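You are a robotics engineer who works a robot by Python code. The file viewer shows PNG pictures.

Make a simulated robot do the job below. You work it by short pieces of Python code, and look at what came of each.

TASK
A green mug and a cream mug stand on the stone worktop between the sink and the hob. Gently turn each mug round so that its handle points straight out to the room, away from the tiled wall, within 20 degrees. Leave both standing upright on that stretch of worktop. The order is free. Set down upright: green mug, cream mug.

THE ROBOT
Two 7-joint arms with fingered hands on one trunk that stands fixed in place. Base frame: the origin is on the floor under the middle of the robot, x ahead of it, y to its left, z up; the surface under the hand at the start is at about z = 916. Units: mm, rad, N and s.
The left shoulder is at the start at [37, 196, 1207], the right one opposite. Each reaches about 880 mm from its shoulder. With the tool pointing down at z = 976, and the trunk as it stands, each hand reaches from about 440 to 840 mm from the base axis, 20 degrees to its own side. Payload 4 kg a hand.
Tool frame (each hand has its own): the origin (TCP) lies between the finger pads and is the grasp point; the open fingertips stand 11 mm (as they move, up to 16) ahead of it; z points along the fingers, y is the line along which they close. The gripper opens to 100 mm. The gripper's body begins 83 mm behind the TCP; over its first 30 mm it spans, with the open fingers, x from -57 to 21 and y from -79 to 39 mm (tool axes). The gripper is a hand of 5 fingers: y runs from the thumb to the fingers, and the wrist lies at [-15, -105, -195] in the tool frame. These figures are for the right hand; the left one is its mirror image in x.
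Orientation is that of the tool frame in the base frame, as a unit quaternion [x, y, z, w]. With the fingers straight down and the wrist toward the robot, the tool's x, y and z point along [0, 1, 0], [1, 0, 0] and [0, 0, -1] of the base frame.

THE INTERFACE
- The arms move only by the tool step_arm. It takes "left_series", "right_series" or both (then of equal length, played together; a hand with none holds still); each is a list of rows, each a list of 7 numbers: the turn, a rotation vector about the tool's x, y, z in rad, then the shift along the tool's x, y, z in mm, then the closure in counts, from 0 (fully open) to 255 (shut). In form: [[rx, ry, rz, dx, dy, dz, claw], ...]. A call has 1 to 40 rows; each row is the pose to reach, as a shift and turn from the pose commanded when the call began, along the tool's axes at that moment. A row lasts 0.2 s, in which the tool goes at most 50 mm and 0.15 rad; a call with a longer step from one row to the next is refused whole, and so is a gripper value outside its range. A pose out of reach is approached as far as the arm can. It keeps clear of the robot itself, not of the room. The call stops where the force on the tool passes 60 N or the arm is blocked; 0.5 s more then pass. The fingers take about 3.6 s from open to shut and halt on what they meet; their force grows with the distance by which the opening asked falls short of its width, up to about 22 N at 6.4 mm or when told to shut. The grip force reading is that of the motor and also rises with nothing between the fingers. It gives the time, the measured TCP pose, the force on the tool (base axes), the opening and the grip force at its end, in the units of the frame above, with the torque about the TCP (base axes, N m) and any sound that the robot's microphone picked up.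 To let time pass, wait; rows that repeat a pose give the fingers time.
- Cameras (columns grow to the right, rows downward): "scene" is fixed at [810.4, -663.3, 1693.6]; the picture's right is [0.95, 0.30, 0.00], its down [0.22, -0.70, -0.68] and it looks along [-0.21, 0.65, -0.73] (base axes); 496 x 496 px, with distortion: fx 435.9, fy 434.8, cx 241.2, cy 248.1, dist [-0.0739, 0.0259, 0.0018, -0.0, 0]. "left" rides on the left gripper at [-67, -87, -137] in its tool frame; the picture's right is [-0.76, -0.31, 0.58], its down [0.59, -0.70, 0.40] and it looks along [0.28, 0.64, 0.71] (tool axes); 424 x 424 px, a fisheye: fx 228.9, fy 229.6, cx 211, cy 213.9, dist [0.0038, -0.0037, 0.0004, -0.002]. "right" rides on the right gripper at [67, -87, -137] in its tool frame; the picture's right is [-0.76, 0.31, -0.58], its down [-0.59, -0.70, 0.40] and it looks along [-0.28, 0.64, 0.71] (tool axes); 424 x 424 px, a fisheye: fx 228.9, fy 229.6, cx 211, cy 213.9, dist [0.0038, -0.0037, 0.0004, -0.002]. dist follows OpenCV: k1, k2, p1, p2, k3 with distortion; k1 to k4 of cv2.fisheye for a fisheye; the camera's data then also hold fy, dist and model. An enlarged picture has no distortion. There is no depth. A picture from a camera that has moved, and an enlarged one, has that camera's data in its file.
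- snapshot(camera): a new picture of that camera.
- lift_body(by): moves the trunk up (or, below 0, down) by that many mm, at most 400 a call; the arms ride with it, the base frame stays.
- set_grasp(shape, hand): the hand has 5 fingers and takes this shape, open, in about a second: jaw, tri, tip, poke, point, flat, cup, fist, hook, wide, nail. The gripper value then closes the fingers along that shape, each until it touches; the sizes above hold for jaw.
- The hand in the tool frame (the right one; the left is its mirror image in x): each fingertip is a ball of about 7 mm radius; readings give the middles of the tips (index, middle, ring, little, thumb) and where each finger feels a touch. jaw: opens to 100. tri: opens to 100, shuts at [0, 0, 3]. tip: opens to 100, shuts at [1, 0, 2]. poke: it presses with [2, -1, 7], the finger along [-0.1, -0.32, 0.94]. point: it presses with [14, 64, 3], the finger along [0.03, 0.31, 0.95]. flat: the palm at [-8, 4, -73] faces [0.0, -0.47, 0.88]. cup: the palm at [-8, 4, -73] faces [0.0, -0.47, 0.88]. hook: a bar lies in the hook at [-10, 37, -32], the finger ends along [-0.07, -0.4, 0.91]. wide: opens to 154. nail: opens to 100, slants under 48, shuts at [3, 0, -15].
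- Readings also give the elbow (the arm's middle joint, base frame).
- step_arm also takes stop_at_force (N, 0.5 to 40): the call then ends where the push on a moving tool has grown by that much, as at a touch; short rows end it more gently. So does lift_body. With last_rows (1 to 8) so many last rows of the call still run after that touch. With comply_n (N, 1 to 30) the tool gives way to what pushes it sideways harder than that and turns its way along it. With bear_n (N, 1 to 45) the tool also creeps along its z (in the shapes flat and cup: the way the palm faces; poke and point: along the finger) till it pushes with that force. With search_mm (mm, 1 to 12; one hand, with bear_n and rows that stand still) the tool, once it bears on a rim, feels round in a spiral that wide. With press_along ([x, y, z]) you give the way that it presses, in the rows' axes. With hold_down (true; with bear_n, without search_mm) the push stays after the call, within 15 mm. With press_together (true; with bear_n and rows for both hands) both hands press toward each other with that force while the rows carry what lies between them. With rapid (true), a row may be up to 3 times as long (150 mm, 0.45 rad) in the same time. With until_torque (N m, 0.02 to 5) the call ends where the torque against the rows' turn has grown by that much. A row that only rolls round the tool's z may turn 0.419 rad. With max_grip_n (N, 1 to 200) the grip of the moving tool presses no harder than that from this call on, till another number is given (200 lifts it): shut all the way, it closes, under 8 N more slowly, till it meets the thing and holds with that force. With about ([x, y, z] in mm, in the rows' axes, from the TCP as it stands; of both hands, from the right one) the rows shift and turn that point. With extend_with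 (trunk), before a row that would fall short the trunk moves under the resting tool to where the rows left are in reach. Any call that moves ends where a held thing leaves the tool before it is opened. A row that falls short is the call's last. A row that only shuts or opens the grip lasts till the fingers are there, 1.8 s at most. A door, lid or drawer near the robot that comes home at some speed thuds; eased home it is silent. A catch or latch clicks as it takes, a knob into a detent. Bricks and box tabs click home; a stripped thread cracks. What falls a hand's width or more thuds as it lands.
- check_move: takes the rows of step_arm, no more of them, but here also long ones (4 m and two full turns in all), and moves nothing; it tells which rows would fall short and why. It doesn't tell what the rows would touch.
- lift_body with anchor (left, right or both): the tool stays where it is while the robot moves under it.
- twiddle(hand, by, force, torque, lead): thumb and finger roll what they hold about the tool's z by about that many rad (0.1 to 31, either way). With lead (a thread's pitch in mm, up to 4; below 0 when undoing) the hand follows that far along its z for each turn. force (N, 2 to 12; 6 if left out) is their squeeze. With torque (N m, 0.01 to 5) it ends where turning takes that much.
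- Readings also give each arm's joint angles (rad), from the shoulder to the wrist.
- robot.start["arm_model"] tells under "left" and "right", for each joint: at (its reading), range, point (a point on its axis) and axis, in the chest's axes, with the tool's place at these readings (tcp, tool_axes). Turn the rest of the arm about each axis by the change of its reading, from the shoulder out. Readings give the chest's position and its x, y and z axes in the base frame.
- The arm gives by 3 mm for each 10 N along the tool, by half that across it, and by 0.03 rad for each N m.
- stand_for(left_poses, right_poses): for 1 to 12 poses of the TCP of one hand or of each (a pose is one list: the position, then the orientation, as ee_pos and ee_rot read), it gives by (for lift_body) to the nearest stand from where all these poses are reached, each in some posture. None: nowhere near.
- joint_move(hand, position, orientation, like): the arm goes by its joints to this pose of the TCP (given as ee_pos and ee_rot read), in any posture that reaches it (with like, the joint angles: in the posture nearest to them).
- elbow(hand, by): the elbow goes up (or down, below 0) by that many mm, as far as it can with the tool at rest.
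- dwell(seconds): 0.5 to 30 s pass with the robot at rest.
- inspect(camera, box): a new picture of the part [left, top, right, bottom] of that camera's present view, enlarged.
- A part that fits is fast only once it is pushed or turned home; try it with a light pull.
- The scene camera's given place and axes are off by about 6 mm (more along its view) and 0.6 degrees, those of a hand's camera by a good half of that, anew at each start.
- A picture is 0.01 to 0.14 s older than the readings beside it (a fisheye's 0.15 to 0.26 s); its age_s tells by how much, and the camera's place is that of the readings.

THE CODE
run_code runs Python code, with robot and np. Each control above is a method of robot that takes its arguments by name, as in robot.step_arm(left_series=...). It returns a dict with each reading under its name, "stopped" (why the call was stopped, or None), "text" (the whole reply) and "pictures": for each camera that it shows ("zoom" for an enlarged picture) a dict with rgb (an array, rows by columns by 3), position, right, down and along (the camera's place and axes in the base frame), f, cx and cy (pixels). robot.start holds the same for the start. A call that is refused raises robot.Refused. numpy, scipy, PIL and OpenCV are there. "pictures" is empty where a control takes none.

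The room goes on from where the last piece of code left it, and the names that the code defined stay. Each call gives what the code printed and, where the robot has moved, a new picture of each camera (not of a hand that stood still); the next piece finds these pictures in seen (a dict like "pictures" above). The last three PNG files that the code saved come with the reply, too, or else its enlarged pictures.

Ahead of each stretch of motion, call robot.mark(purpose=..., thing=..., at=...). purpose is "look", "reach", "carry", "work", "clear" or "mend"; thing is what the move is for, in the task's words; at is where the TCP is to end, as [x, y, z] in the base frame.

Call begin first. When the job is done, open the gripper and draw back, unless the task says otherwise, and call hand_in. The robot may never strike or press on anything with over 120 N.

Request:
begin()

```text
The code runs in /workdir/runs/start0.
t: 0.0
left_ee_pos: [454.6, 215.9, 1139.9]
left_ee_rot: [0.706, 0.708, -0.001, 0.0]
left_wrist_force: [0.5, 0.8, -0.1]
left_ft_torque: [0.03, 0.03, -0.01]
left_gripper_width: 99.6
left_gripper_force: 0.0
left_shape: jaw
left_fingertips: [[-5.7, 54.3, -0.5], [10.8, 57.1, 3.6], [28.3, 58.3, -0.4], [42.9, 53.3, -20.6], [-0.1, -58.5, 3.3]]
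left_joint angles: [1.127, 0.841, -0.478, 2.25, 1.066, -2.009, 0.895]
left_elbow: [258.6, 444.2, 1114.9]
right_ee_pos: [541.4, -300.6, 1111.3]
right_ee_rot: [0.706, 0.708, 0.0, 0.0]
right_wrist_force: [0.2, 0.7, 0.0]
right_ft_torque: [-0.03, -0.04, -0.03]
right_gripper_width: 100.0
right_gripper_force: 0.0
right_shape: jaw
right_fingertips: [[6.3, 54.9, 0.1], [-10.8, 57.7, 4.6], [-27.5, 57.1, 0.2], [-43.2, 52.3, -21.4], [0.1, -57.9, 3.2]]
right_joint angles: [1.049, 0.93, -0.466, 1.922, 0.991, -1.731, 0.564]
right_elbow: [231.8, -463.3, 1111.8]
trunk travel left (down, up): [-405.0, 342.0]
chest position: [16.4, -1.3, 1207.4]
chest axes: [[0.9984, 0.0005, -0.056], [-0.0005, 1.0, 0.0], [0.056, 0.0, 0.9984]]
at 0 s; pictures: scene, right, left
```

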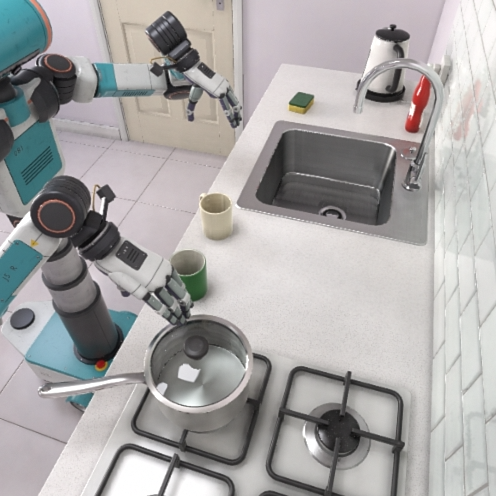

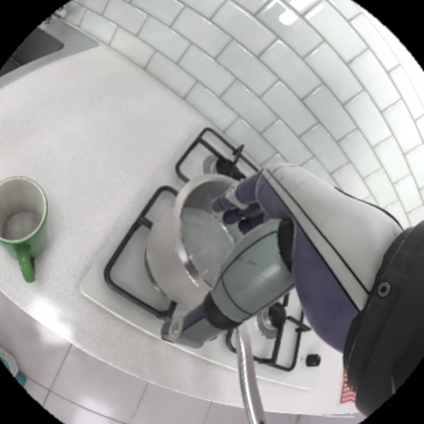

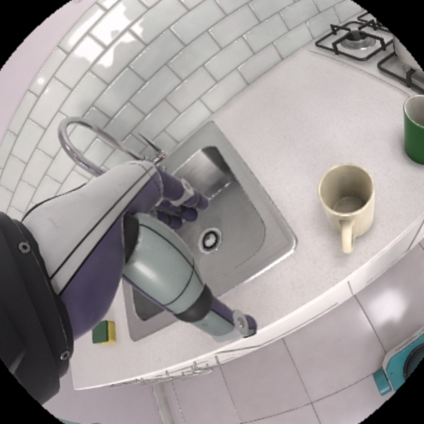

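```python
from PIL import Image
import json
print(robot.start.keys())
for k,p in robot.start['pictures'].items():
    print(k,{a:(np.round(b,4).tolist() if not isinstance(b,str) else b) for a,b in p.items() if a!='rgb'})
print(robot.start['arm_model'])
Z={}
Z['scene']=robot.inspect(camera='scene',box=[150,180,270,300+10])['pictures']['zoom']
Z['right']=robot.inspect(camera='right',box=[0,165,120,295])['pictures']['zoom']
Z['left']=robot.inspect(camera='left',box=[295,150,405,260])['pictures']['zoom']
for k,p in Z.items():
    print(k,p['rgb'].shape,{a:(np.round(b,4).tolist() if not isinstance(b,str) else b) for a,b in p.items() if a!='rgb'})
```

```text
dict_keys(['stopped', 'text', 't', 'left_ee_pos', 'left_ee_rot', 'left_wrist_force', 'left_ft_torque', 'left_gripper_width', 'left_gripper_force', 'left_shape', 'left_fingertips', 'left_joint angles', 'left_elbow', 'right_ee_pos', 'right_ee_rot', 'right_wrist_force', 'right_ft_torque', 'right_gripper_width', 'right_gripper_force', 'right_shape', 'right_fingertips', 'right_joint angles', 'right_elbow', 'trunk travel left (down, up)', 'chest position', 'chest axes', 'pictures', 'arm_model'])
scene {'position': [810.4, -663.3, 1693.6], 'right': [0.9536, 0.3009, 0.0], 'down': [0.2199, -0.6967, -0.6828], 'along': [-0.2055, 0.6512, -0.7306], 'f': 435.9, 'cx': 241.2, 'cy': 248.1, 'fy': 434.8, 'dist': [-0.0739, 0.0259, 0.0018, -0.0, 0.0], 'model': 'radial', 'age_s': 0.081}
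right {'position': [454.0, -234.3, 1249.4], 'right': [0.3083, -0.756, 0.5773], 'down': [-0.7023, -0.5903, -0.3979], 'along': [0.6417, -0.2828, -0.713], 'f': 228.9, 'cx': 211.0, 'cy': 213.9, 'fy': 229.6, 'dist': [0.0038, -0.0037, 0.0004, -0.002], 'model': 'fisheye', 'age_s': 0.191}
left {'position': [369.5, 148.1, 1276.9], 'right': [-0.307, -0.7569, -0.5769], 'down': [-0.7045, 0.5883, -0.397], 'along': [0.6399, 0.2845, -0.7138], 'f': 228.9, 'cx': 211.0, 'cy': 213.9, 'fy': 229.6, 'dist': [0.0038, -0.0037, 0.0004, -0.002], 'model': 'fisheye', 'age_s': 0.197}
{'left': {'at': [1.12783, 0.84107, -0.47787, 2.24886, 1.06622, -2.00922, 0.89553], 'range': [[-1.15192, 2.96706], [-0.40143, 2.56563], [-2.56563, 2.56563], [0.03491, 2.51327], [-2.86234, 2.86234], [-2.00713, 2.00713], [-3.00197, 3.00197]], 'point': [[19.5, 125.2, 0.3], [19.5, 196.2, 0.3], [81.5, 273.0, -29.1], [247.2, 442.7, -77.8], [290.8, 382.9, -2.1], [325.2, 230.7, 146.5], [360.7, 230.8, 104.5]], 'axis': [[0.0, -1.0, 0.0], [0.4283, 0.0, 0.9036], [-0.6024, -0.7454, 0.2855], [0.4012, -0.592, -0.699], [-0.1595, 0.7063, -0.6897], [-0.5957, -0.626, -0.5033], [-0.6451, -0.0006, 0.7641]], 'slides': [False, False, False, False, False, False, False], 'tcp': [441.0, 215.8, -42.4], 'tool_axes': [[-0.0013, 1.0, -0.0003], [0.9985, 0.0013, 0.0553], [0.0553, -0.0002, -0.9985]]}, 'right': {'at': [1.04824, 0.92939, -0.46618, 1.92108, 0.99187, -1.73172, 0.56304], 'range': [[-1.15192, 2.96706], [-0.40143, 2.56563], [-2.56563, 2.56563], [0.03491, 2.51327], [-2.86234, 2.86234], [-2.00713, 2.00713], [-3.00197, 3.00197]], 'point': [[19.5, -125.2, 0.3], [19.5, -196.2, 0.3], [72.9, -278.7, -30.4], [220.5, -463.0, -84.0], [297.4, -429.6, -19.4], [412.3, -316.0, 123.0], [447.8, -315.9, 81.0]], 'axis': [[0.0, -1.0, 0.0], [-0.4988, 0.0, -0.8667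], [0.5185, -0.8013, -0.2984], [-0.3962, -0.5344, 0.7466], [0.5338, 0.5275, 0.6609], [0.4085, -0.8452, 0.3447], [0.6453, 0.0003, -0.7639]], 'slides': [False, False, False, False, False, False, False], 'tcp': [528.2, -300.9, -65.8], 'tool_axes': [[-0.0009, 1.0, -0.0003], [0.9984, 0.0009, 0.0557], [0.0557, -0.0003, -0.9984]]}}
scene (496, 496, 3) {'position': [810.4, -663.3, 1693.6], 'right': [0.9536, 0.3009, 0.0], 'down': [0.2199, -0.6967, -0.6828], 'along': [-0.2055, 0.6512, -0.7306], 'f': 1651.2, 'cx': 366.9, 'cy': 260.1, 'age_s': 0.081}
right (424, 424, 3) {'position': [454.0, -234.3, 1249.4], 'right': [0.3083, -0.756, 0.5773], 'down': [-0.7023, -0.5903, -0.3979], 'along': [0.6417, -0.2828, -0.713], 'f': 425.1, 'cx': 602.5, 'cy': 162.8, 'age_s': 0.191}
left (424, 424, 3) {'position': [369.5, 148.1, 1276.9], 'right': [-0.307, -0.7569, -0.5769], 'down': [-0.7045, 0.5883, -0.397], 'along': [0.6399, 0.2845, -0.7138], 'f': 534.5, 'cx': -205.7, 'cy': 241.9, 'age_s': 0.197}
at 0 s; pictures: 002_zoom.png, 003_zoom.png, 004_zoom.png
```

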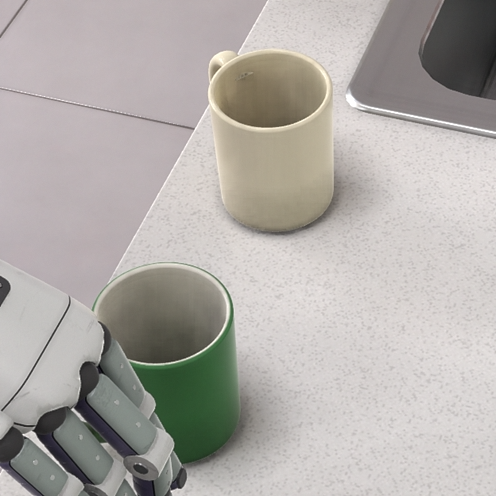

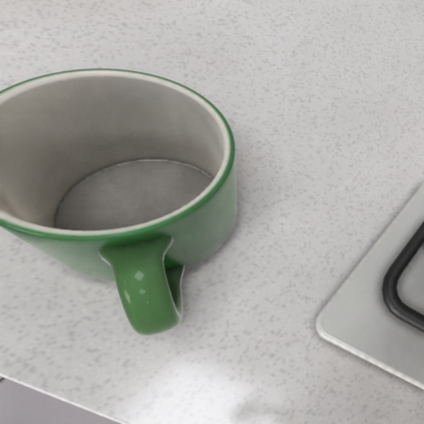

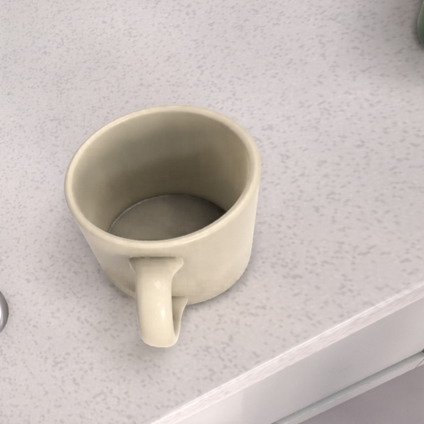

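```python
import cv2
from scipy.optimize import least_squares
from scipy.spatial.transform import Rotation as R
def ray(p,u,v):
    fy=p.get('fy',p['f'])
    K=np.array([[p['f'],0,p['cx']],[0,fy,p['cy']],[0,0,1.]])
    pt=np.array([[[u,v]]],float)
    if p.get('model')=='fisheye': x,y=cv2.fisheye.undistortPoints(pt,K,np.array(p['dist'],float))[0,0]
    elif p.get('model')=='radial': x,y=cv2.undistortPoints(pt,K,np.array(p['dist'],float))[0,0]
    else: x,y=(u-p['cx'])/p['f'],(v-p['cy'])/fy
    d=x*np.array(p['right'])+y*np.array(p['down'])+np.array(p['along'])
    return np.array(p['position'],float),d/np.linalg.norm(d)
def onz(p,u,v,z):
    o,d=ray(p,u,v); return o+d*(z-o[2])/d[2]
def proj(p,P):
    P=np.atleast_2d(np.array(P,float))-np.array(p['position'])
    c=np.stack([P@np.array(p['right']),P@np.array(p['down']),P@np.array(p['along'])],1)
    fy=p.get('fy',p['f'])
    K=np.array([[p['f'],0,p['cx']],[0,fy,p['cy']],[0,0,1.]])
    if p.get('model')=='fisheye': return cv2.fisheye.projectPoints(c[None],np.zeros(3),np.zeros(3),K,np.array(p['dist'],float))[0][0]
    if p.get('model')=='radial': return cv2.projectPoints(c,np.zeros(3),np.zeros(3),K,np.array(p['dist'],float))[0][:,0]
    return np.stack([p['f']*c[:,0]/c[:,2]+p['cx'],fy*c[:,1]/c[:,2]+p['cy']],1)
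def tri(*obs):
    A=np.zeros((3,3));b=np.zeros(3)
    rs=[ray(*o) for o in obs]
    for o,d in rs:
        M=np.eye(3)-np.outer(d,d);A+=M;b+=M@o
    X=np.linalg.solve(A,b)
    return X,[np.linalg.norm(np.cross(X-o,d)) for o,d in rs]
Z['sc_c']=robot.inspect(camera='scene',box=[175,175,258,258])['pictures']['zoom']
Z['sc_g']=robot.inspect(camera='scene',box=[146,232,229,315])['pictures']['zoom']
Z['l_g']=robot.inspect(camera='left',box=[350,85,424,170])['pictures']['zoom']
S=robot.start['pictures']
for k in ['sc_c','sc_g']:
    Image.fromarray(Z[k]['rgb']).resize((992,992),Image.LANCZOS).save(k+'.png')
Image.fromarray(S['right']['rgb'][165:295,0:130]).resize((910,910),Image.LANCZOS).save('r.png')
```

```text
at 0 s; pictures: sc_c.png, sc_g.png, r.png
```

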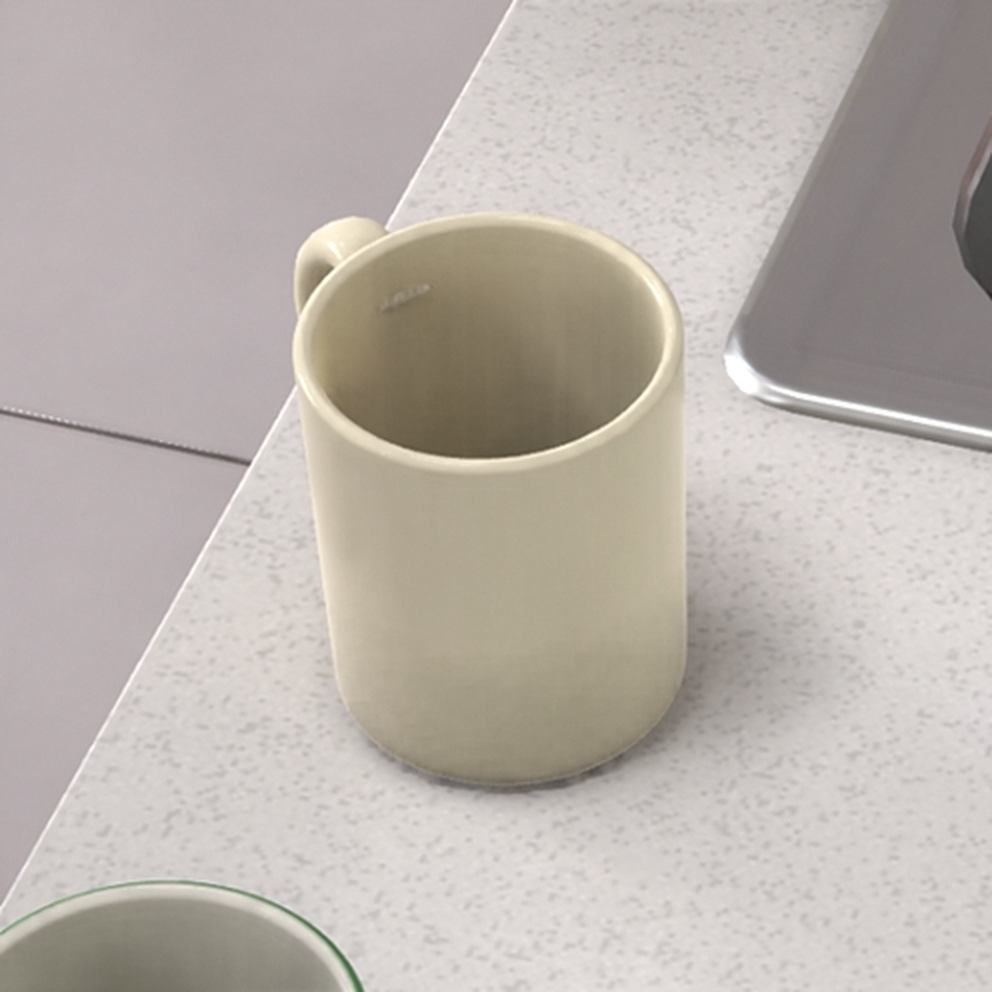

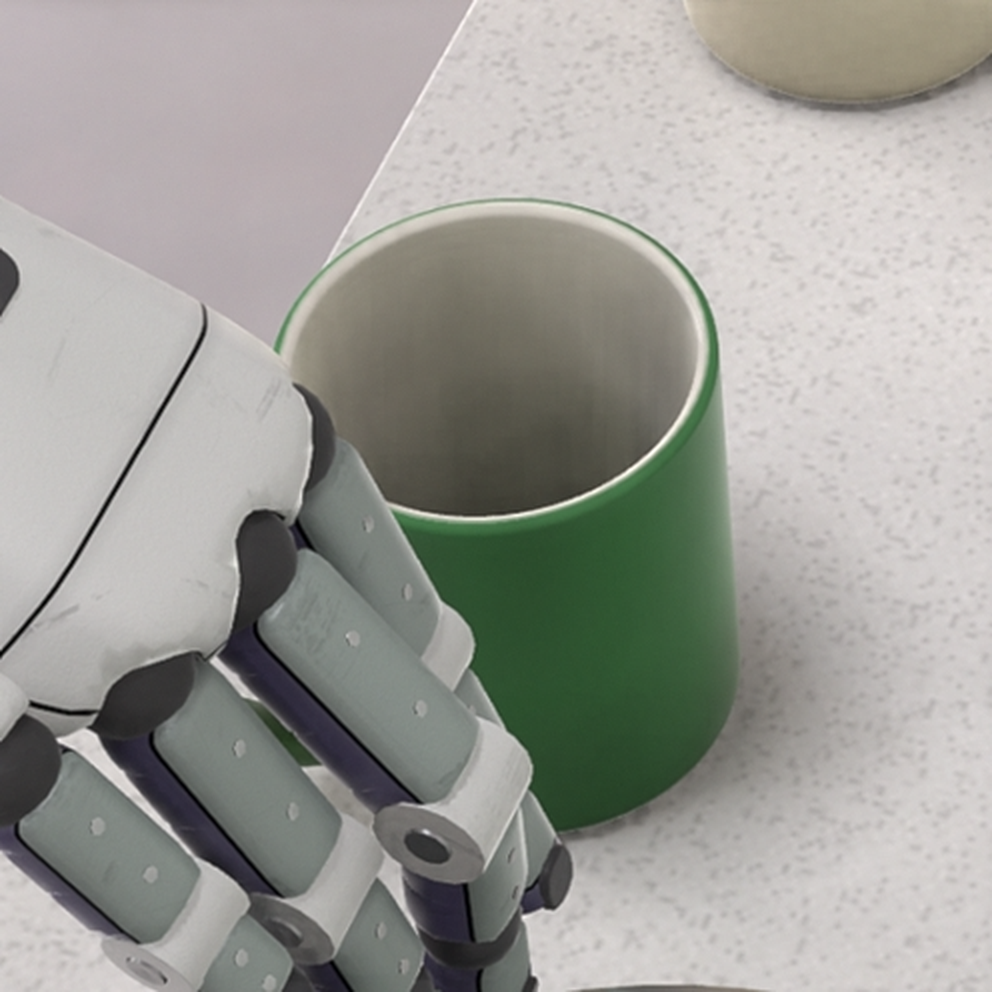

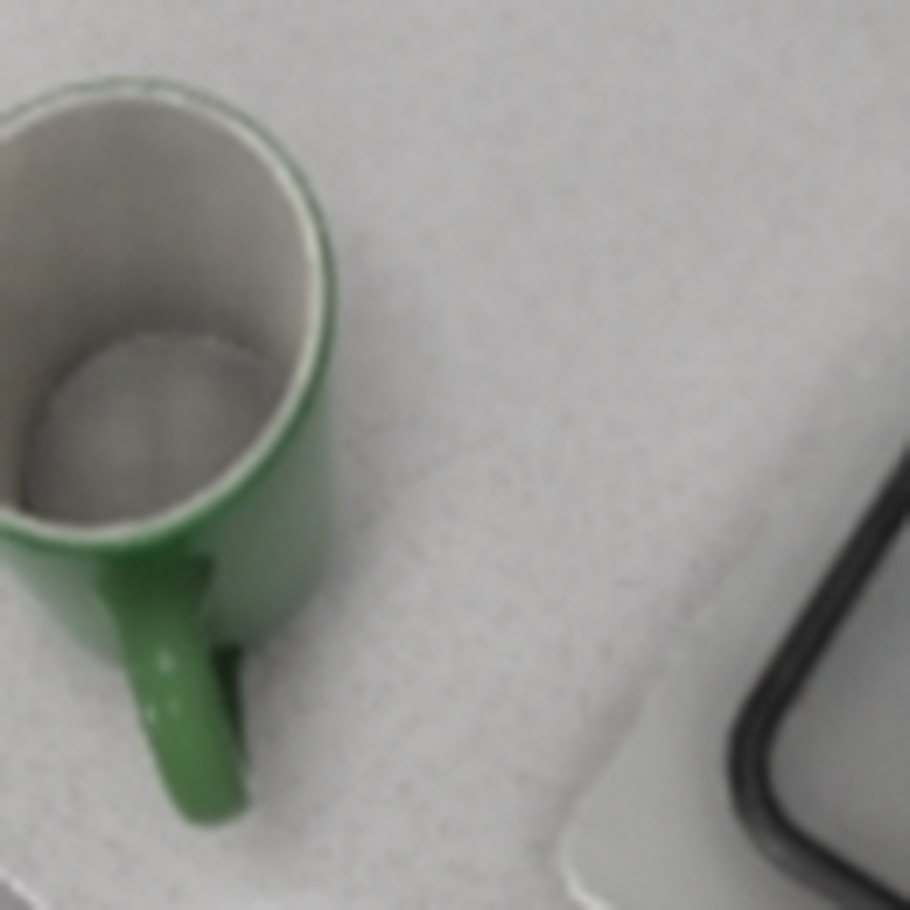

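```python
def fitc(p,pts,z):
    Q=np.array([onz(p,u,v,z)[:2] for u,v in pts])
    r=least_squares(lambda a:np.linalg.norm(Q-a[:2],axis=1)-a[2],[*Q.mean(0),40])
    return np.round(r.x,1),round(float(np.std(r.fun)),2)
h=lambda L:[((u+.5)/2-.5,(v+.5)/2-.5) for u,v in L]
c_sc=h([(294,355),(315,295),(380,238),(500,211),(600,232),(662,280),(683,335),(655,405),(580,455),(480,474),(390,460),(320,412)])
c_l=[(66,187),(80,150),(120,118),(175,106),(225,117),(253,142),(261,172),(243,211),(200,239),(150,248),(100,238),(74,214)]
g_sc=h([(278,345),(320,273),(400,220),(515,198),(620,219),(690,275),(719,350),(690,435),(600,505),(480,533),(410,526)])
g_r=[(0,92),(40,76),(95,68),(160,78),(210,102),(235,148),(222,185),(175,220),(95,240),(40,236),(0,222)]
for z in [995,1005,1010,1015,1020,1025,1035]:
    print(z,'cream',fitc(Z['sc_c'],c_sc,z),fitc(Z['left'],c_l,z),'green',fitc(Z['sc_g'],g_sc,z),fitc(Z['right'],g_r,z))
print('cream base',fitc(Z['sc_c'],h([(340,700),(370,742),(430,774),(510,786),(590,769),(655,728),(686,670)]),918))
print('green base',fitc(Z['sc_g'],h([(565,831),(630,812),(690,772),(725,725),(738,680)]),918))
print('edge',[onz(Z['sc_c'],u,v,916).round() for u,v in h([(515,0),(250,465),(0,900)])])
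print('edge sc',[onz(S['scene'],u,v,916).round() for u,v in [(282,64),(40,496)]])
print('wall sc',[onz(S['scene'],u,v,916).round() for u,v in [(434,250),(432,350),(430,490)]])
print('edge r',[onz(Z['right'],u,v,916).round() for u,v in [(0,376),(115,423)]])
print('edge l',[onz(Z['left'],u,v,916).round() for u,v in [(150,423),(423,284)]])
```

```text
995 cream (array([510. ,  83.5,  40.1]), 0.51) (array([509.2,  67.9,  40.2]), 0.3) green (array([ 516.6, -114.5,   39.8]), 0.17) (array([ 511.6, -120.8,   40.7]), 0.26)
1005 cream (array([514.3,  72.8,  39.5]), 0.5) (array([504.2,  70.8,  38.7]), 0.28) green (array([ 520.8, -122.3,   39.3]), 0.17) (array([ 509.3, -125.3,   39.1]), 0.25)
1010 cream (array([516.4,  67.5,  39.2]), 0.5) (array([501.8,  72.2,  38. ]), 0.28) green (array([ 522.9, -126.3,   39. ]), 0.16) (array([ 508.2, -127.5,   38.3]), 0.25)
1015 cream (array([518.6,  62.2,  38.9]), 0.5) (array([499.3,  73.6,  37.3]), 0.27) green (array([ 525. , -130.2,   38.7]), 0.16) (array([ 507.1, -129.7,   37.5]), 0.24)
1020 cream (array([520.7,  56.8,  38.6]), 0.49) (array([496.8,  75. ,  36.6]), 0.27) green (array([ 527.1, -134.1,   38.4]), 0.16) (array([ 505.9, -132. ,   36.7]), 0.24)
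1025 cream (array([522.9,  51.5,  38.3]), 0.49) (array([494.3,  76.5,  35.9]), 0.26) green (array([ 529.2, -138.1,   38.1]), 0.16) (array([ 504.8, -134.2,   35.9]), 0.23)
1035 cream (array([527.2,  40.8,  37.8]), 0.48) (array([489.4,  79.3,  34.5]), 0.25) green (array([ 533.4, -145.9,   37.6]), 0.16) (array([ 502.5, -138.6,   34.3]), 0.22)
cream base (array([516. ,  70.2,  37.7]), 0.13)
green base (array([ 523.1, -124.4,   36.6]), 0.01)
edge [array([439., 288., 916.]), array([440., 112., 916.]), array([439., -26., 916.])]
edge sc [array([ 438., 1080.,  916.]), array([ 446., -596.,  916.])]
wall sc [array([1047.,  167.,  916.]), array([1046., -124.,  916.]), array([1050., -395.,  916.])]
edge r [array([ 426., -139.,  916.]), array([ 425., -188.,  916.])]
edge l [array([427., 142., 916.]), array([426.,   6., 916.])]
at 0 s; pictures: none, as the robot has not moved
```

```python
Cc=np.array([503.5,71.3]);Cg=np.array([509,-126.])
def ang(P,C): d=P[:2]-C; return round(float(np.degrees(np.arctan2(d[1],d[0]))%360),1),round(float(np.linalg.norm(d)),1)
for z in [1000,995,990,980,970]:
    print(z,'cream root',ang(onz(Z['left'],157,260,z),Cc),'tip',ang(onz(Z['left'],159,347,z),Cc),'green root',ang(onz(Z['right'],136,244,z),Cg),'tip',ang(onz(Z['right'],157,331,z),Cg))
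for z in [1000,995,990]:
    print('cream scene',ang(onz(Z['sc_c'],*h([(335,235)])[0],z),np.array([515.2,70.7])))
a=robot.inspect(camera='scene',box=[20,165,210,345])
a=robot.inspect(camera='scene',box=[130,0,270,140])
a=robot.inspect(camera='scene',box=[20,290,270,450])
```

```text
1000 cream root (142.9, 41.5) tip (143.0, 82.4) green root (231.8, 41.0) tip (232.0, 78.2)
995 cream root (142.4, 39.5) tip (142.7, 81.2) green root (231.1, 39.4) tip (231.7, 77.4)
990 cream root (141.8, 37.5) tip (142.5, 79.9) green root (230.4, 37.8) tip (231.3, 76.6)
980 cream root (140.5, 33.4) tip (141.9, 77.3) green root (228.7, 34.8) tip (230.6, 74.9)
970 cream root (138.8, 29.5) tip (141.4, 74.8) green root (226.6, 31.7) tip (229.8, 73.3)
cream scene (147.2, 53.2)
cream scene (143.9, 58.3)
cream scene (141.2, 63.6)
at 0 s; pictures: 008_zoom.png, 009_zoom.png, 010_zoom.png
```

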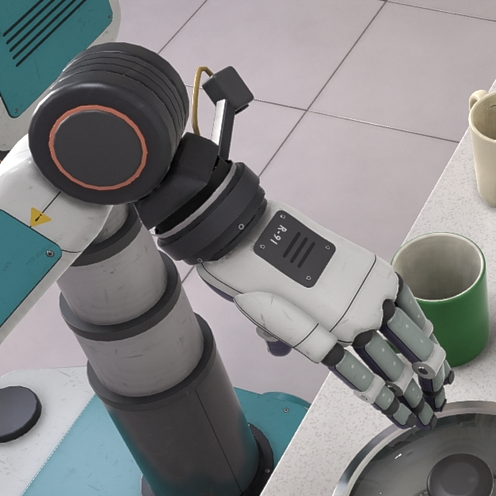

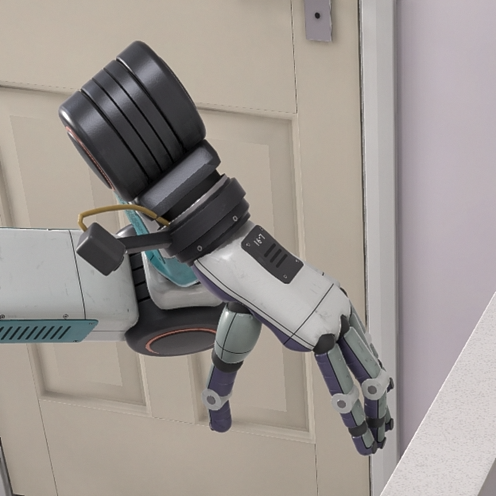

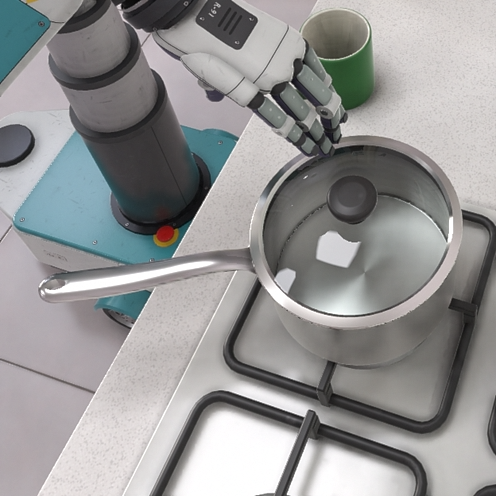

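```python
Z['hand']=robot.inspect(camera='scene',box=[170,55,253,138])['pictures']['zoom']
im=cv2.resize(Z['hand']['rgb'],(992,992),interpolation=cv2.INTER_CUBIC).copy()
st=robot.start
Rl=R.from_quat(st['left_ee_rot']);pl=np.array(st['left_ee_pos'])
off=np.array([11.,0,0])
for t in st['left_fingertips']:
    u=proj(Z['hand'],pl+Rl.apply(t)+off)[0]*2
    cv2.circle(im,tuple(int(x) for x in u),4,(255,0,0),-1)
for y in range(-80,81,20):
    u=proj(Z['hand'],[pl+Rl.apply([-5,y,z])+off for z in (-100,20)])*2
    cv2.line(im,tuple(u[0].astype(int).tolist()),tuple(u[1].astype(int).tolist()),(0,0,255) if y else (255,0,0),1)
for z in range(-100,21,20):
    u=proj(Z['hand'],[pl+Rl.apply([-5,y,z])+off for y in (-80,80)])*2
    cv2.line(im,tuple(u[0].astype(int).tolist()),tuple(u[1].astype(int).tolist()),(0,0,255) if z else (255,0,0),1)
Image.fromarray(im).save('hand.png')
pot_sc=[(145,365),(160,331),(200,315),(238,329),(253,360),(238,395),(195,413),(158,398)]
pot_r=[(174,225),(181,192),(205,175),(182,262),(200,288)]
for z in [1030,1045,1060,1075]:
    print(z,fitc(S['scene'],pot_sc,z),fitc(S['right'],pot_r,z), onz(S['scene'],196,346,z+30).round(), onz(S['scene'],42,391,z+10).round())
def ori(psi,tilt=0):
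    R0=R.from_matrix(np.array([[0,1,0],[1,0,0],[0,0,-1.]]).T)
    return R.from_euler('z',psi,degrees=True)*R0*R.from_euler('x',tilt,degrees=True)
def row(p0,R0,p,Rt,c):
    return [*(R0.inv()*Rt).as_rotvec(),*R0.inv().apply(np.array(p)-p0),c]
for hand,C,psis in [('right',Cg,(6,-45)),('right',Cg,(96,45)),('left',Cc,(7.5,45)),('left',Cc,(-82.5,-45)),('right',Cc,(7.5,45)),('left',Cg,(6,-45))]:
    p0=np.array(st[hand+'_ee_pos']);R0=R.from_quat(st[hand+'_ee_rot'])
    rows=[row(p0,R0,[*C,1070],ori(psis[0]),0),row(p0,R0,[*C,990],ori(psis[0]),0),row(p0,R0,[*C,995],ori(psis[1]),0),row(p0,R0,[*C,1070],ori(psis[1]),0)]
    print(hand,C,psis,robot.check_move(**{hand+'_series':rows})['text'])
```

```text
1030 (array([ 633.3, -340.1,   91.1]), 0.69) (array([ 649.4, -372.8,  101.2]), 0.43) [ 628. -332. 1060.] [ 417. -474. 1040.]
1045 (array([ 637.3, -347.4,   89. ]), 0.68) (array([ 636. , -363.3,   94.3]), 0.4) [ 632. -340. 1075.] [ 426. -479. 1055.]
1060 (array([ 641.3, -354.7,   87. ]), 0.66) (array([ 622.7, -353.8,   87.3]), 0.37) [ 636. -348. 1090.] [ 435. -483. 1070.]
1075 (array([ 645.3, -362. ,   84.9]), 0.64) (array([ 609.3, -344.4,   80.4]), 0.35) [ 641. -356. 1105.] [ 445. -487. 1085.]
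right [ 509. -126.] (6, -45) every row is in reach
right fingertips at the last pose, as now bent (base frame): [[552.0, -161.0, 1071.0], [541.0, -174.0, 1067.0], [529.0, -186.0, 1071.0], [516.0, -194.0, 1092.0], [468.0, -85.0, 1068.0]]
right [ 509. -126.] (96, 45) every row is in reach
right fingertips at the last pose, as now bent (base frame): [[544.0, -83.0, 1071.0], [557.0, -94.0, 1067.0], [569.0, -106.0, 1071.0], [577.0, -119.0, 1092.0], [468.0, -167.0, 1068.0]]
left [503.5  71.3] (7.5, 45) every row is in reach
left fingertips at the last pose, as now bent (base frame): [[547.0, 106.0, 1071.0], [536.0, 119.0, 1067.0], [525.0, 132.0, 1071.0], [511.0, 139.0, 1092.0], [463.0, 30.0, 1067.0]]
left [503.5  71.3] (-82.5, -45) every row is in reach
left fingertips at the last pose, as now bent (base frame): [[538.0, 28.0, 1070.0], [552.0, 39.0, 1066.0], [565.0, 50.0, 1070.0], [572.0, 64.0, 1092.0], [463.0, 112.0, 1067.0]]
right [503.5  71.3] (7.5, 45) every row is in reach
right fingertips at the last pose, as now bent (base frame): [[538.0, 114.0, 1071.0], [552.0, 103.0, 1067.0], [564.0, 91.0, 1071.0], [572.0, 78.0, 1092.0], [463.0, 30.0, 1068.0]]
left [ 509. -126.] (6, -45) every row is in reach
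left fingertips at the last pose, as now bent (base frame): [[544.0, -169.0, 1070.0], [557.0, -159.0, 1066.0], [570.0, -147.0, 1070.0], [577.0, -133.0, 1091.0], [468.0, -85.0, 1067.0]]
at 0 s; pictures: scene, hand.png
```

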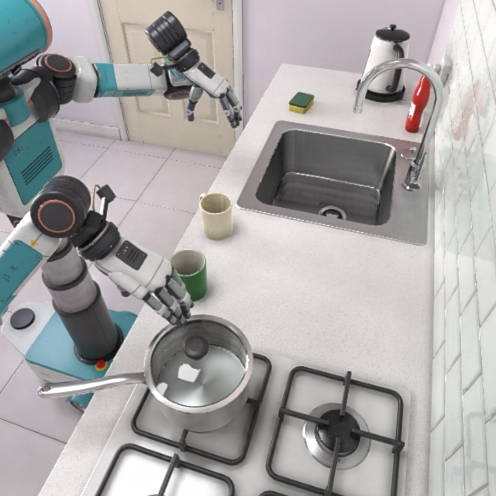

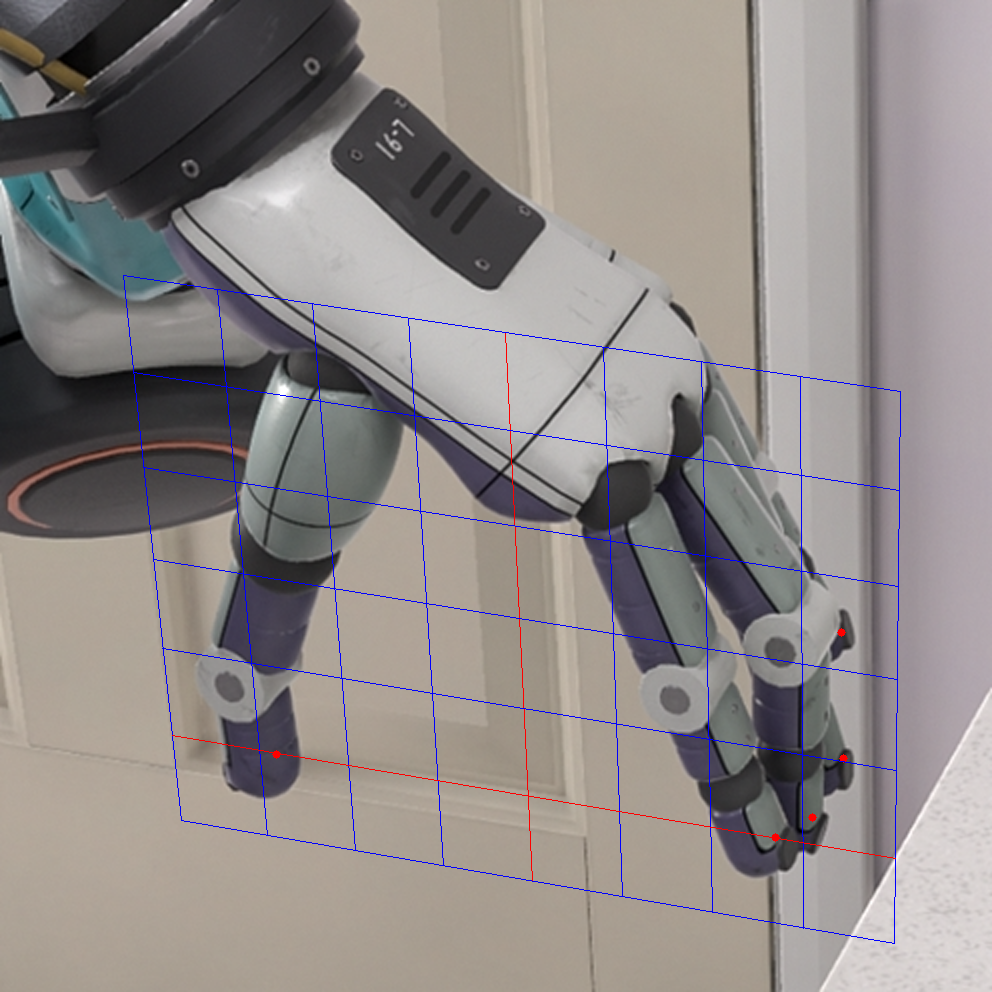

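```python
last=dict(robot.start)
def show(r,hand):
    global last
    last.update({k:v for k,v in r.items() if k!='pictures'})
    print('stopped:',r['stopped'])
    other='left' if hand=='right' else 'right'
    print('\n'.join(l for l in r['text'].split('\n') if not l.startswith(other)))
def pose(hand): return np.array(last[hand+'_ee_pos'],float),R.from_quat(last[hand+'_ee_rot'])
def ease(s): return 3*s*s-2*s**3
def path(hand,ctrl,Rt,n,c,rot_from=0.):
    p0,R0=pose(hand); P=[p0]+[np.array(x,float) for x in ctrl]
    rv=(R0.inv()*Rt).as_rotvec(); rows=[]
    for i in range(1,n+1):
        s=ease(i/n); Q=P
        while len(Q)>1: Q=[a*(1-s)+b*s for a,b in zip(Q,Q[1:])]
        sr=ease(np.clip((i/n-rot_from)/(1-rot_from),0,1))
        rows.append([float(x) for x in (*(rv*sr),*R0.inv().apply(Q[0]-p0))]+[c])
    return rows
def tcp_for(C,z,Rt,hand):
    o=np.array([-2 if hand=='right' else 2,-1.5,0])
    return np.array([*C,z])-Rt.apply(o)
Rg=ori(96)
pg=tcp_for(Cg,1040,Rg,'right')
rows=path('right',[[pg[0],pg[1]-10,1135],pg],Rg,18,0)
ck=robot.check_move(right_series=rows)['text'];print(ck)
if 'every row is in reach' in ck:
    robot.mark(purpose='reach',thing='green mug',at=tcp_for(Cg,992,Rg,'right').round(1).tolist())
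    show(robot.set_grasp(shape='tri',hand='right'),'right')
    rows=path('right',[[pg[0],pg[1]-10,1135],pg],Rg,18,0)
    show(robot.step_arm(right_series=rows),'right')
```

```text
every row is in reach
right fingertips at the last pose, as now bent (base frame): [[495.0, -71.0, 1041.0], [512.0, -67.0, 1037.0], [529.0, -65.0, 1041.0], [544.0, -68.0, 1062.0], [513.0, -183.0, 1038.0]]
stopped: None
t: 0.9
right_ee_pos: [541.3, -300.6, 1111.3]
right_ee_rot: [0.706, 0.708, 0.0, 0.0]
right_wrist_force: [0.2, -0.4, -0.1]
right_ft_torque: [0.05, 0.02, 0.01]
right_gripper_width: 100.0
right_gripper_force: 0.1
right_shape: tri
right_fingertips: [[9.2, 54.8, -0.3], [-8.9, 57.2, 2.8], [-23.8, -15.2, -35.0], [-35.1, -13.9, -42.4], [0.1, -57.9, 3.2]]
right_joint angles: [1.049, 0.93, -0.466, 1.922, 0.991, -1.731, 0.564]
right_elbow: [231.8, -463.3, 1111.8]
trunk travel left (down, up): [-405.0, 342.0]
chest position: [16.4, -1.3, 1207.4]
chest axes: [[0.9984, 0.0005, -0.056], [-0.0005, 1.0, 0.0], [0.056, 0.0, 0.9984]]
stopped: None
t: 4.9
right_ee_pos: [506.9, -125.5, 1039.8]
right_ee_rot: [-0.052, 0.999, -0.001, 0.001]
right_wrist_force: [0.1, -0.1, 0.5]
right_ft_torque: [-0.02, -0.02, 0.01]
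right_gripper_width: 100.0
right_gripper_force: 0.1
right_shape: tri
right_fingertips: [[9.2, 54.8, -0.3], [-8.9, 57.2, 2.8], [-24.0, -17.4, -41.3], [-34.4, -16.4, -48.1], [0.1, -57.9, 3.2]]
right_joint angles: [1.068, 0.586, -0.6, 1.63, 1.604, -1.758, -0.805]
right_elbow: [300.7, -371.7, 1072.9]
right joints allow a turn about the tool's z of: [4.014, -2.269]
trunk travel left (down, up): [-405.0, 342.0]
chest position: [16.3, -1.3, 1207.4]
chest axes: [[0.9984, 0.0, -0.056], [0.0001, 1.0, 0.0], [0.056, 0.0, 0.9984]]
at 5 s; pictures: scene, right
```

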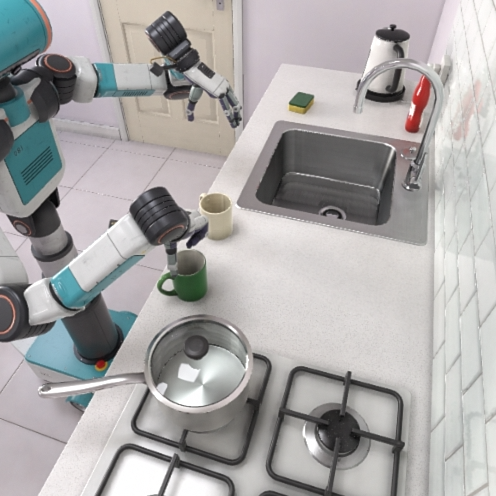

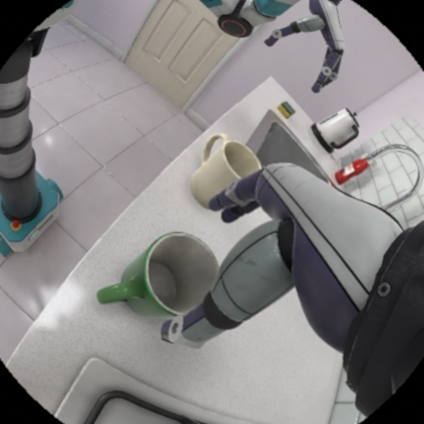

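```python
Z['r2']=robot.inspect(camera='right',box=[85,190,255,360])['pictures']['zoom']
Z['l2']=robot.inspect(camera='left',box=[330,20,424,170])['pictures']['zoom']
def overlay(p,C,z,r,name,hd=None,sc=2):
    im=cv2.resize(p['rgb'],None,fx=sc,fy=sc,interpolation=cv2.INTER_CUBIC).copy()
    a=np.radians(np.arange(0,360,8))
    for zz,rr in ((z,r),(918,r-2)):
        for u in proj(p,np.stack([C[0]+rr*np.cos(a),C[1]+rr*np.sin(a),0*a+zz],1)):
            cv2.circle(im,(int((u[0]+.5)*sc),int((u[1]+.5)*sc)),2,(255,0,0) if zz==z else (0,0,255),-1)
    if hd is not None:
        for t in hd:
            rr=np.arange(40,76,4);t=np.radians(t)
            for u in proj(p,np.stack([C[0]+rr*np.cos(t),C[1]+rr*np.sin(t),0*rr+z-12],1)):
                cv2.circle(im,(int((u[0]+.5)*sc),int((u[1]+.5)*sc)),2,(255,0,255),-1)
    Image.fromarray(im).save(name)
overlay(Z['r2'],Cg,1006,39,'r2.png',[231])
Z['s2']=robot.inspect(camera='scene',box=[140,195,250,305])['pictures']['zoom']
overlay(Z['s2'],[521.2,-123],1006,39,'s2.png',[231])
```

```text
at 5 s; pictures: r2.png, s2.png
```

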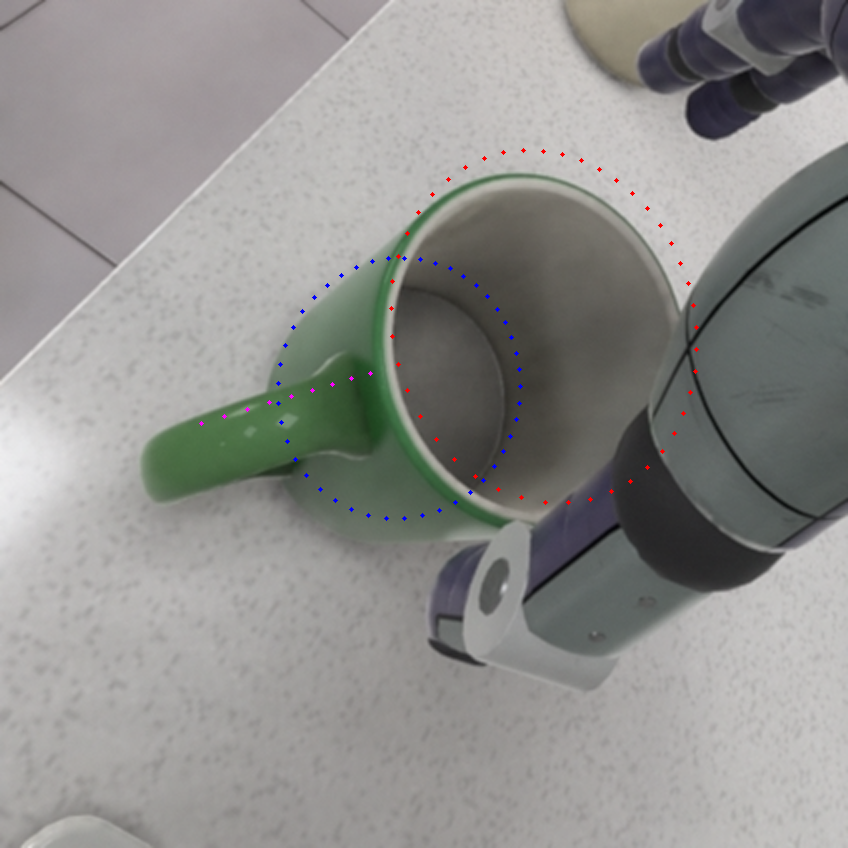

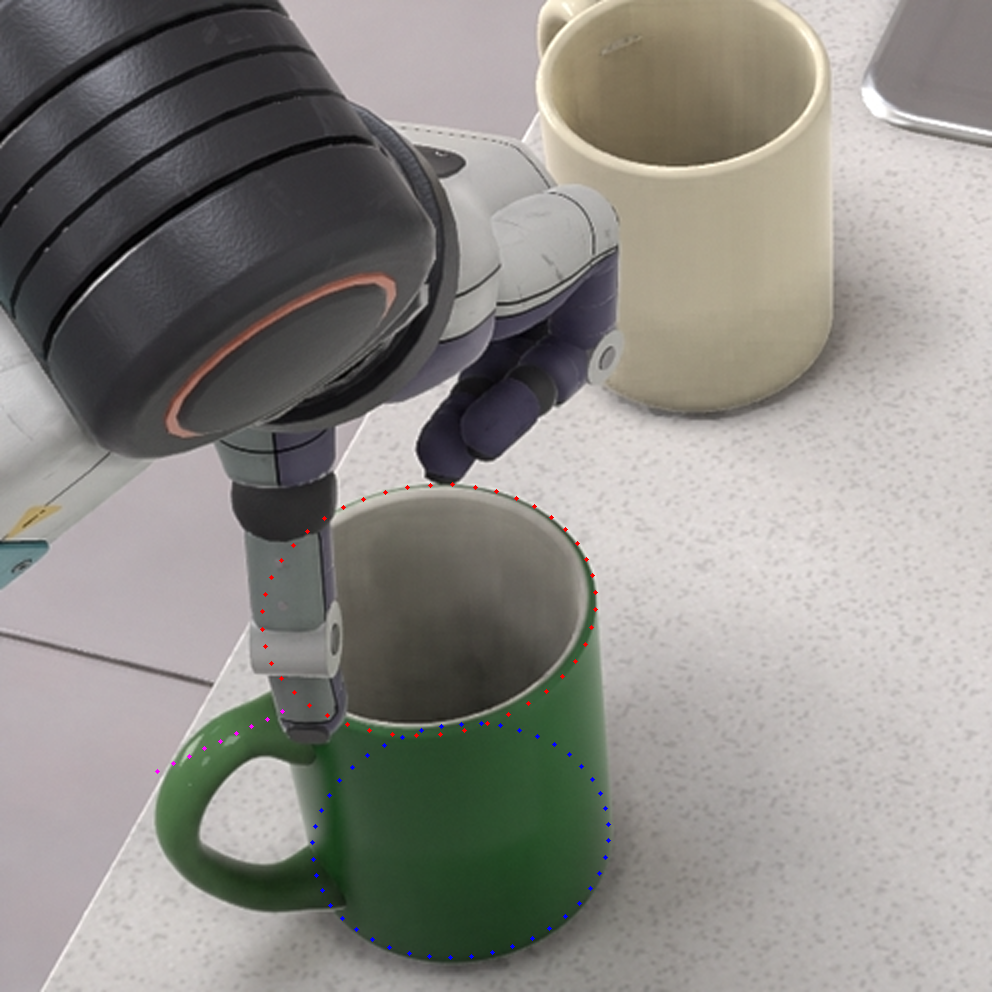

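```python
g_r2=h([(372,335),(383,275),(410,225),(455,188),(515,173),(580,187),(635,230),(672,290),(383,410),(420,475),(470,514)])
g_r2b=h([(275,385),(290,485),(320,520),(365,539)])
for z in [995,1000,1005,1010,1015,1020]:
    print(z,fitc(Z['r2'],g_r2,z),fitc(Z['right'],g_r,z))
Z['r2c']=robot.inspect(camera='right',box=[175,120,275,220])['pictures']['zoom']
overlay(Z['r2c'],Cc,1006,38.7,'r2c.png',[142.5])
overlay(Z['l_g'],Cg,1006,39,'lg.png')
def adj(p,e):
    q=dict(p);M=np.array([p['right'],p['down'],p['along']],float).T
    M2=M@R.from_rotvec(e[:3]).as_matrix()
    q['right'],q['down'],q['along']=M2.T;q['position']=np.array(p['position'])+M@e[3:];return q
cb=h([(340,700),(370,742),(430,774),(510,786),(590,769),(655,728),(686,670)])
gb=h([(325,895),(375,943),(455,962),(530,946),(585,900),(609,840)])
def res(x,extra=[]):
    E={'s':x[0:6],'r':x[6:12],'l':x[12:18]};G=x[18:23];C=x[23:28];xe=x[28]
    out=[]
    for cam,p,pts,M,top in [('s',Z['sc_c'],c_sc,C,1),('l',Z['left'],c_l,C,1),('s',Z['sc_g'],g_sc,G,1),('r',Z['right'],g_r,G,1),('r',Z['r2'],g_r2,G,1),('r',Z['r2'],g_r2b,G,0),('s',Z['sc_c'],cb,C,0),('s',Z['s2'],gb,G,0)]+[(a,b,c,C,d) for a,b,c,d in extra]:
        q=adj(p,E[cam])
        for u,v in pts:
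            P=onz(q,u,v,M[2] if top else 919); out.append((np.linalg.norm(P[:2]-M[:2])-(M[3] if top else M[4]))/0.7)
    for cam,p,pts in [('s',Z['sc_c'],h([(515,0),(250,465),(0,900)])),('r',Z['right'],[(0,376),(115,423)]),('l',Z['left'],[(150,423),(423,284)]),('r',Z['r2'],h([(0,385),(395,0)]))]:
        q=adj(p,E[cam])
        for u,v in pts: out.append((onz(q,u,v,916)[0]-xe)/1.5)
    for k,s in (('s',1),('r',.55),('l',.55)):
        out+=list(E[k][:3]/(0.008*s))+list(E[k][3:]/(5*s))
    return np.array(out)
x0=np.r_[np.zeros(18),509,-126,1006,39,37,503,71,1006,39,37,427]
sol=least_squares(res,x0,x_scale=np.r_[[.01]*3,[5]*3,[.01]*3,[5]*3,[.01]*3,[5]*3,[1]*11])
print(np.round(sol.x[:18],3).reshape(3,6),np.round(sol.x[18:],1),sol.cost)
print(np.sqrt(np.diag(np.linalg.inv(sol.jac.T@sol.jac)))[18:].round(1))
```

```text
995 (array([ 513. , -127.5,   41.1]), 0.15) (array([ 511.6, -120.8,   40.7]), 0.26)
1000 (array([ 511.2, -130. ,   39.9]), 0.15) (array([ 510.5, -123. ,   39.9]), 0.26)
1005 (array([ 509.5, -132.6,   38.8]), 0.14) (array([ 509.3, -125.3,   39.1]), 0.25)
1010 (array([ 507.7, -135.1,   37.7]), 0.14) (array([ 508.2, -127.5,   38.3]), 0.25)
1015 (array([ 506. , -137.7,   36.6]), 0.14) (array([ 507.1, -129.7,   37.5]), 0.24)
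1020 (array([ 504.2, -140.2,   35.4]), 0.13) (array([ 505.9, -132. ,   36.7]), 0.24)
[[ 0.000e+00 -7.000e-03  4.000e-03 -3.502e+00  2.360e-01  3.201e+00]
 [ 3.000e-03 -0.000e+00 -0.000e+00  6.376e+00 -2.117e+00 -2.950e-01]
 [ 3.000e-03  0.000e+00 -2.000e-03  9.400e-02 -3.796e+00 -2.960e+00]] [ 513.2 -127.8 1008.6   39.2   36.   506.5   66.4 1008.    39.1   37.8
  429.5] 17.5673261612063
[0.6 0.7 1.  0.2 0.5 0.9 1.5 0.8 0.2 0.6 0.8]
at 5 s; pictures: r2c.png, lg.png
```

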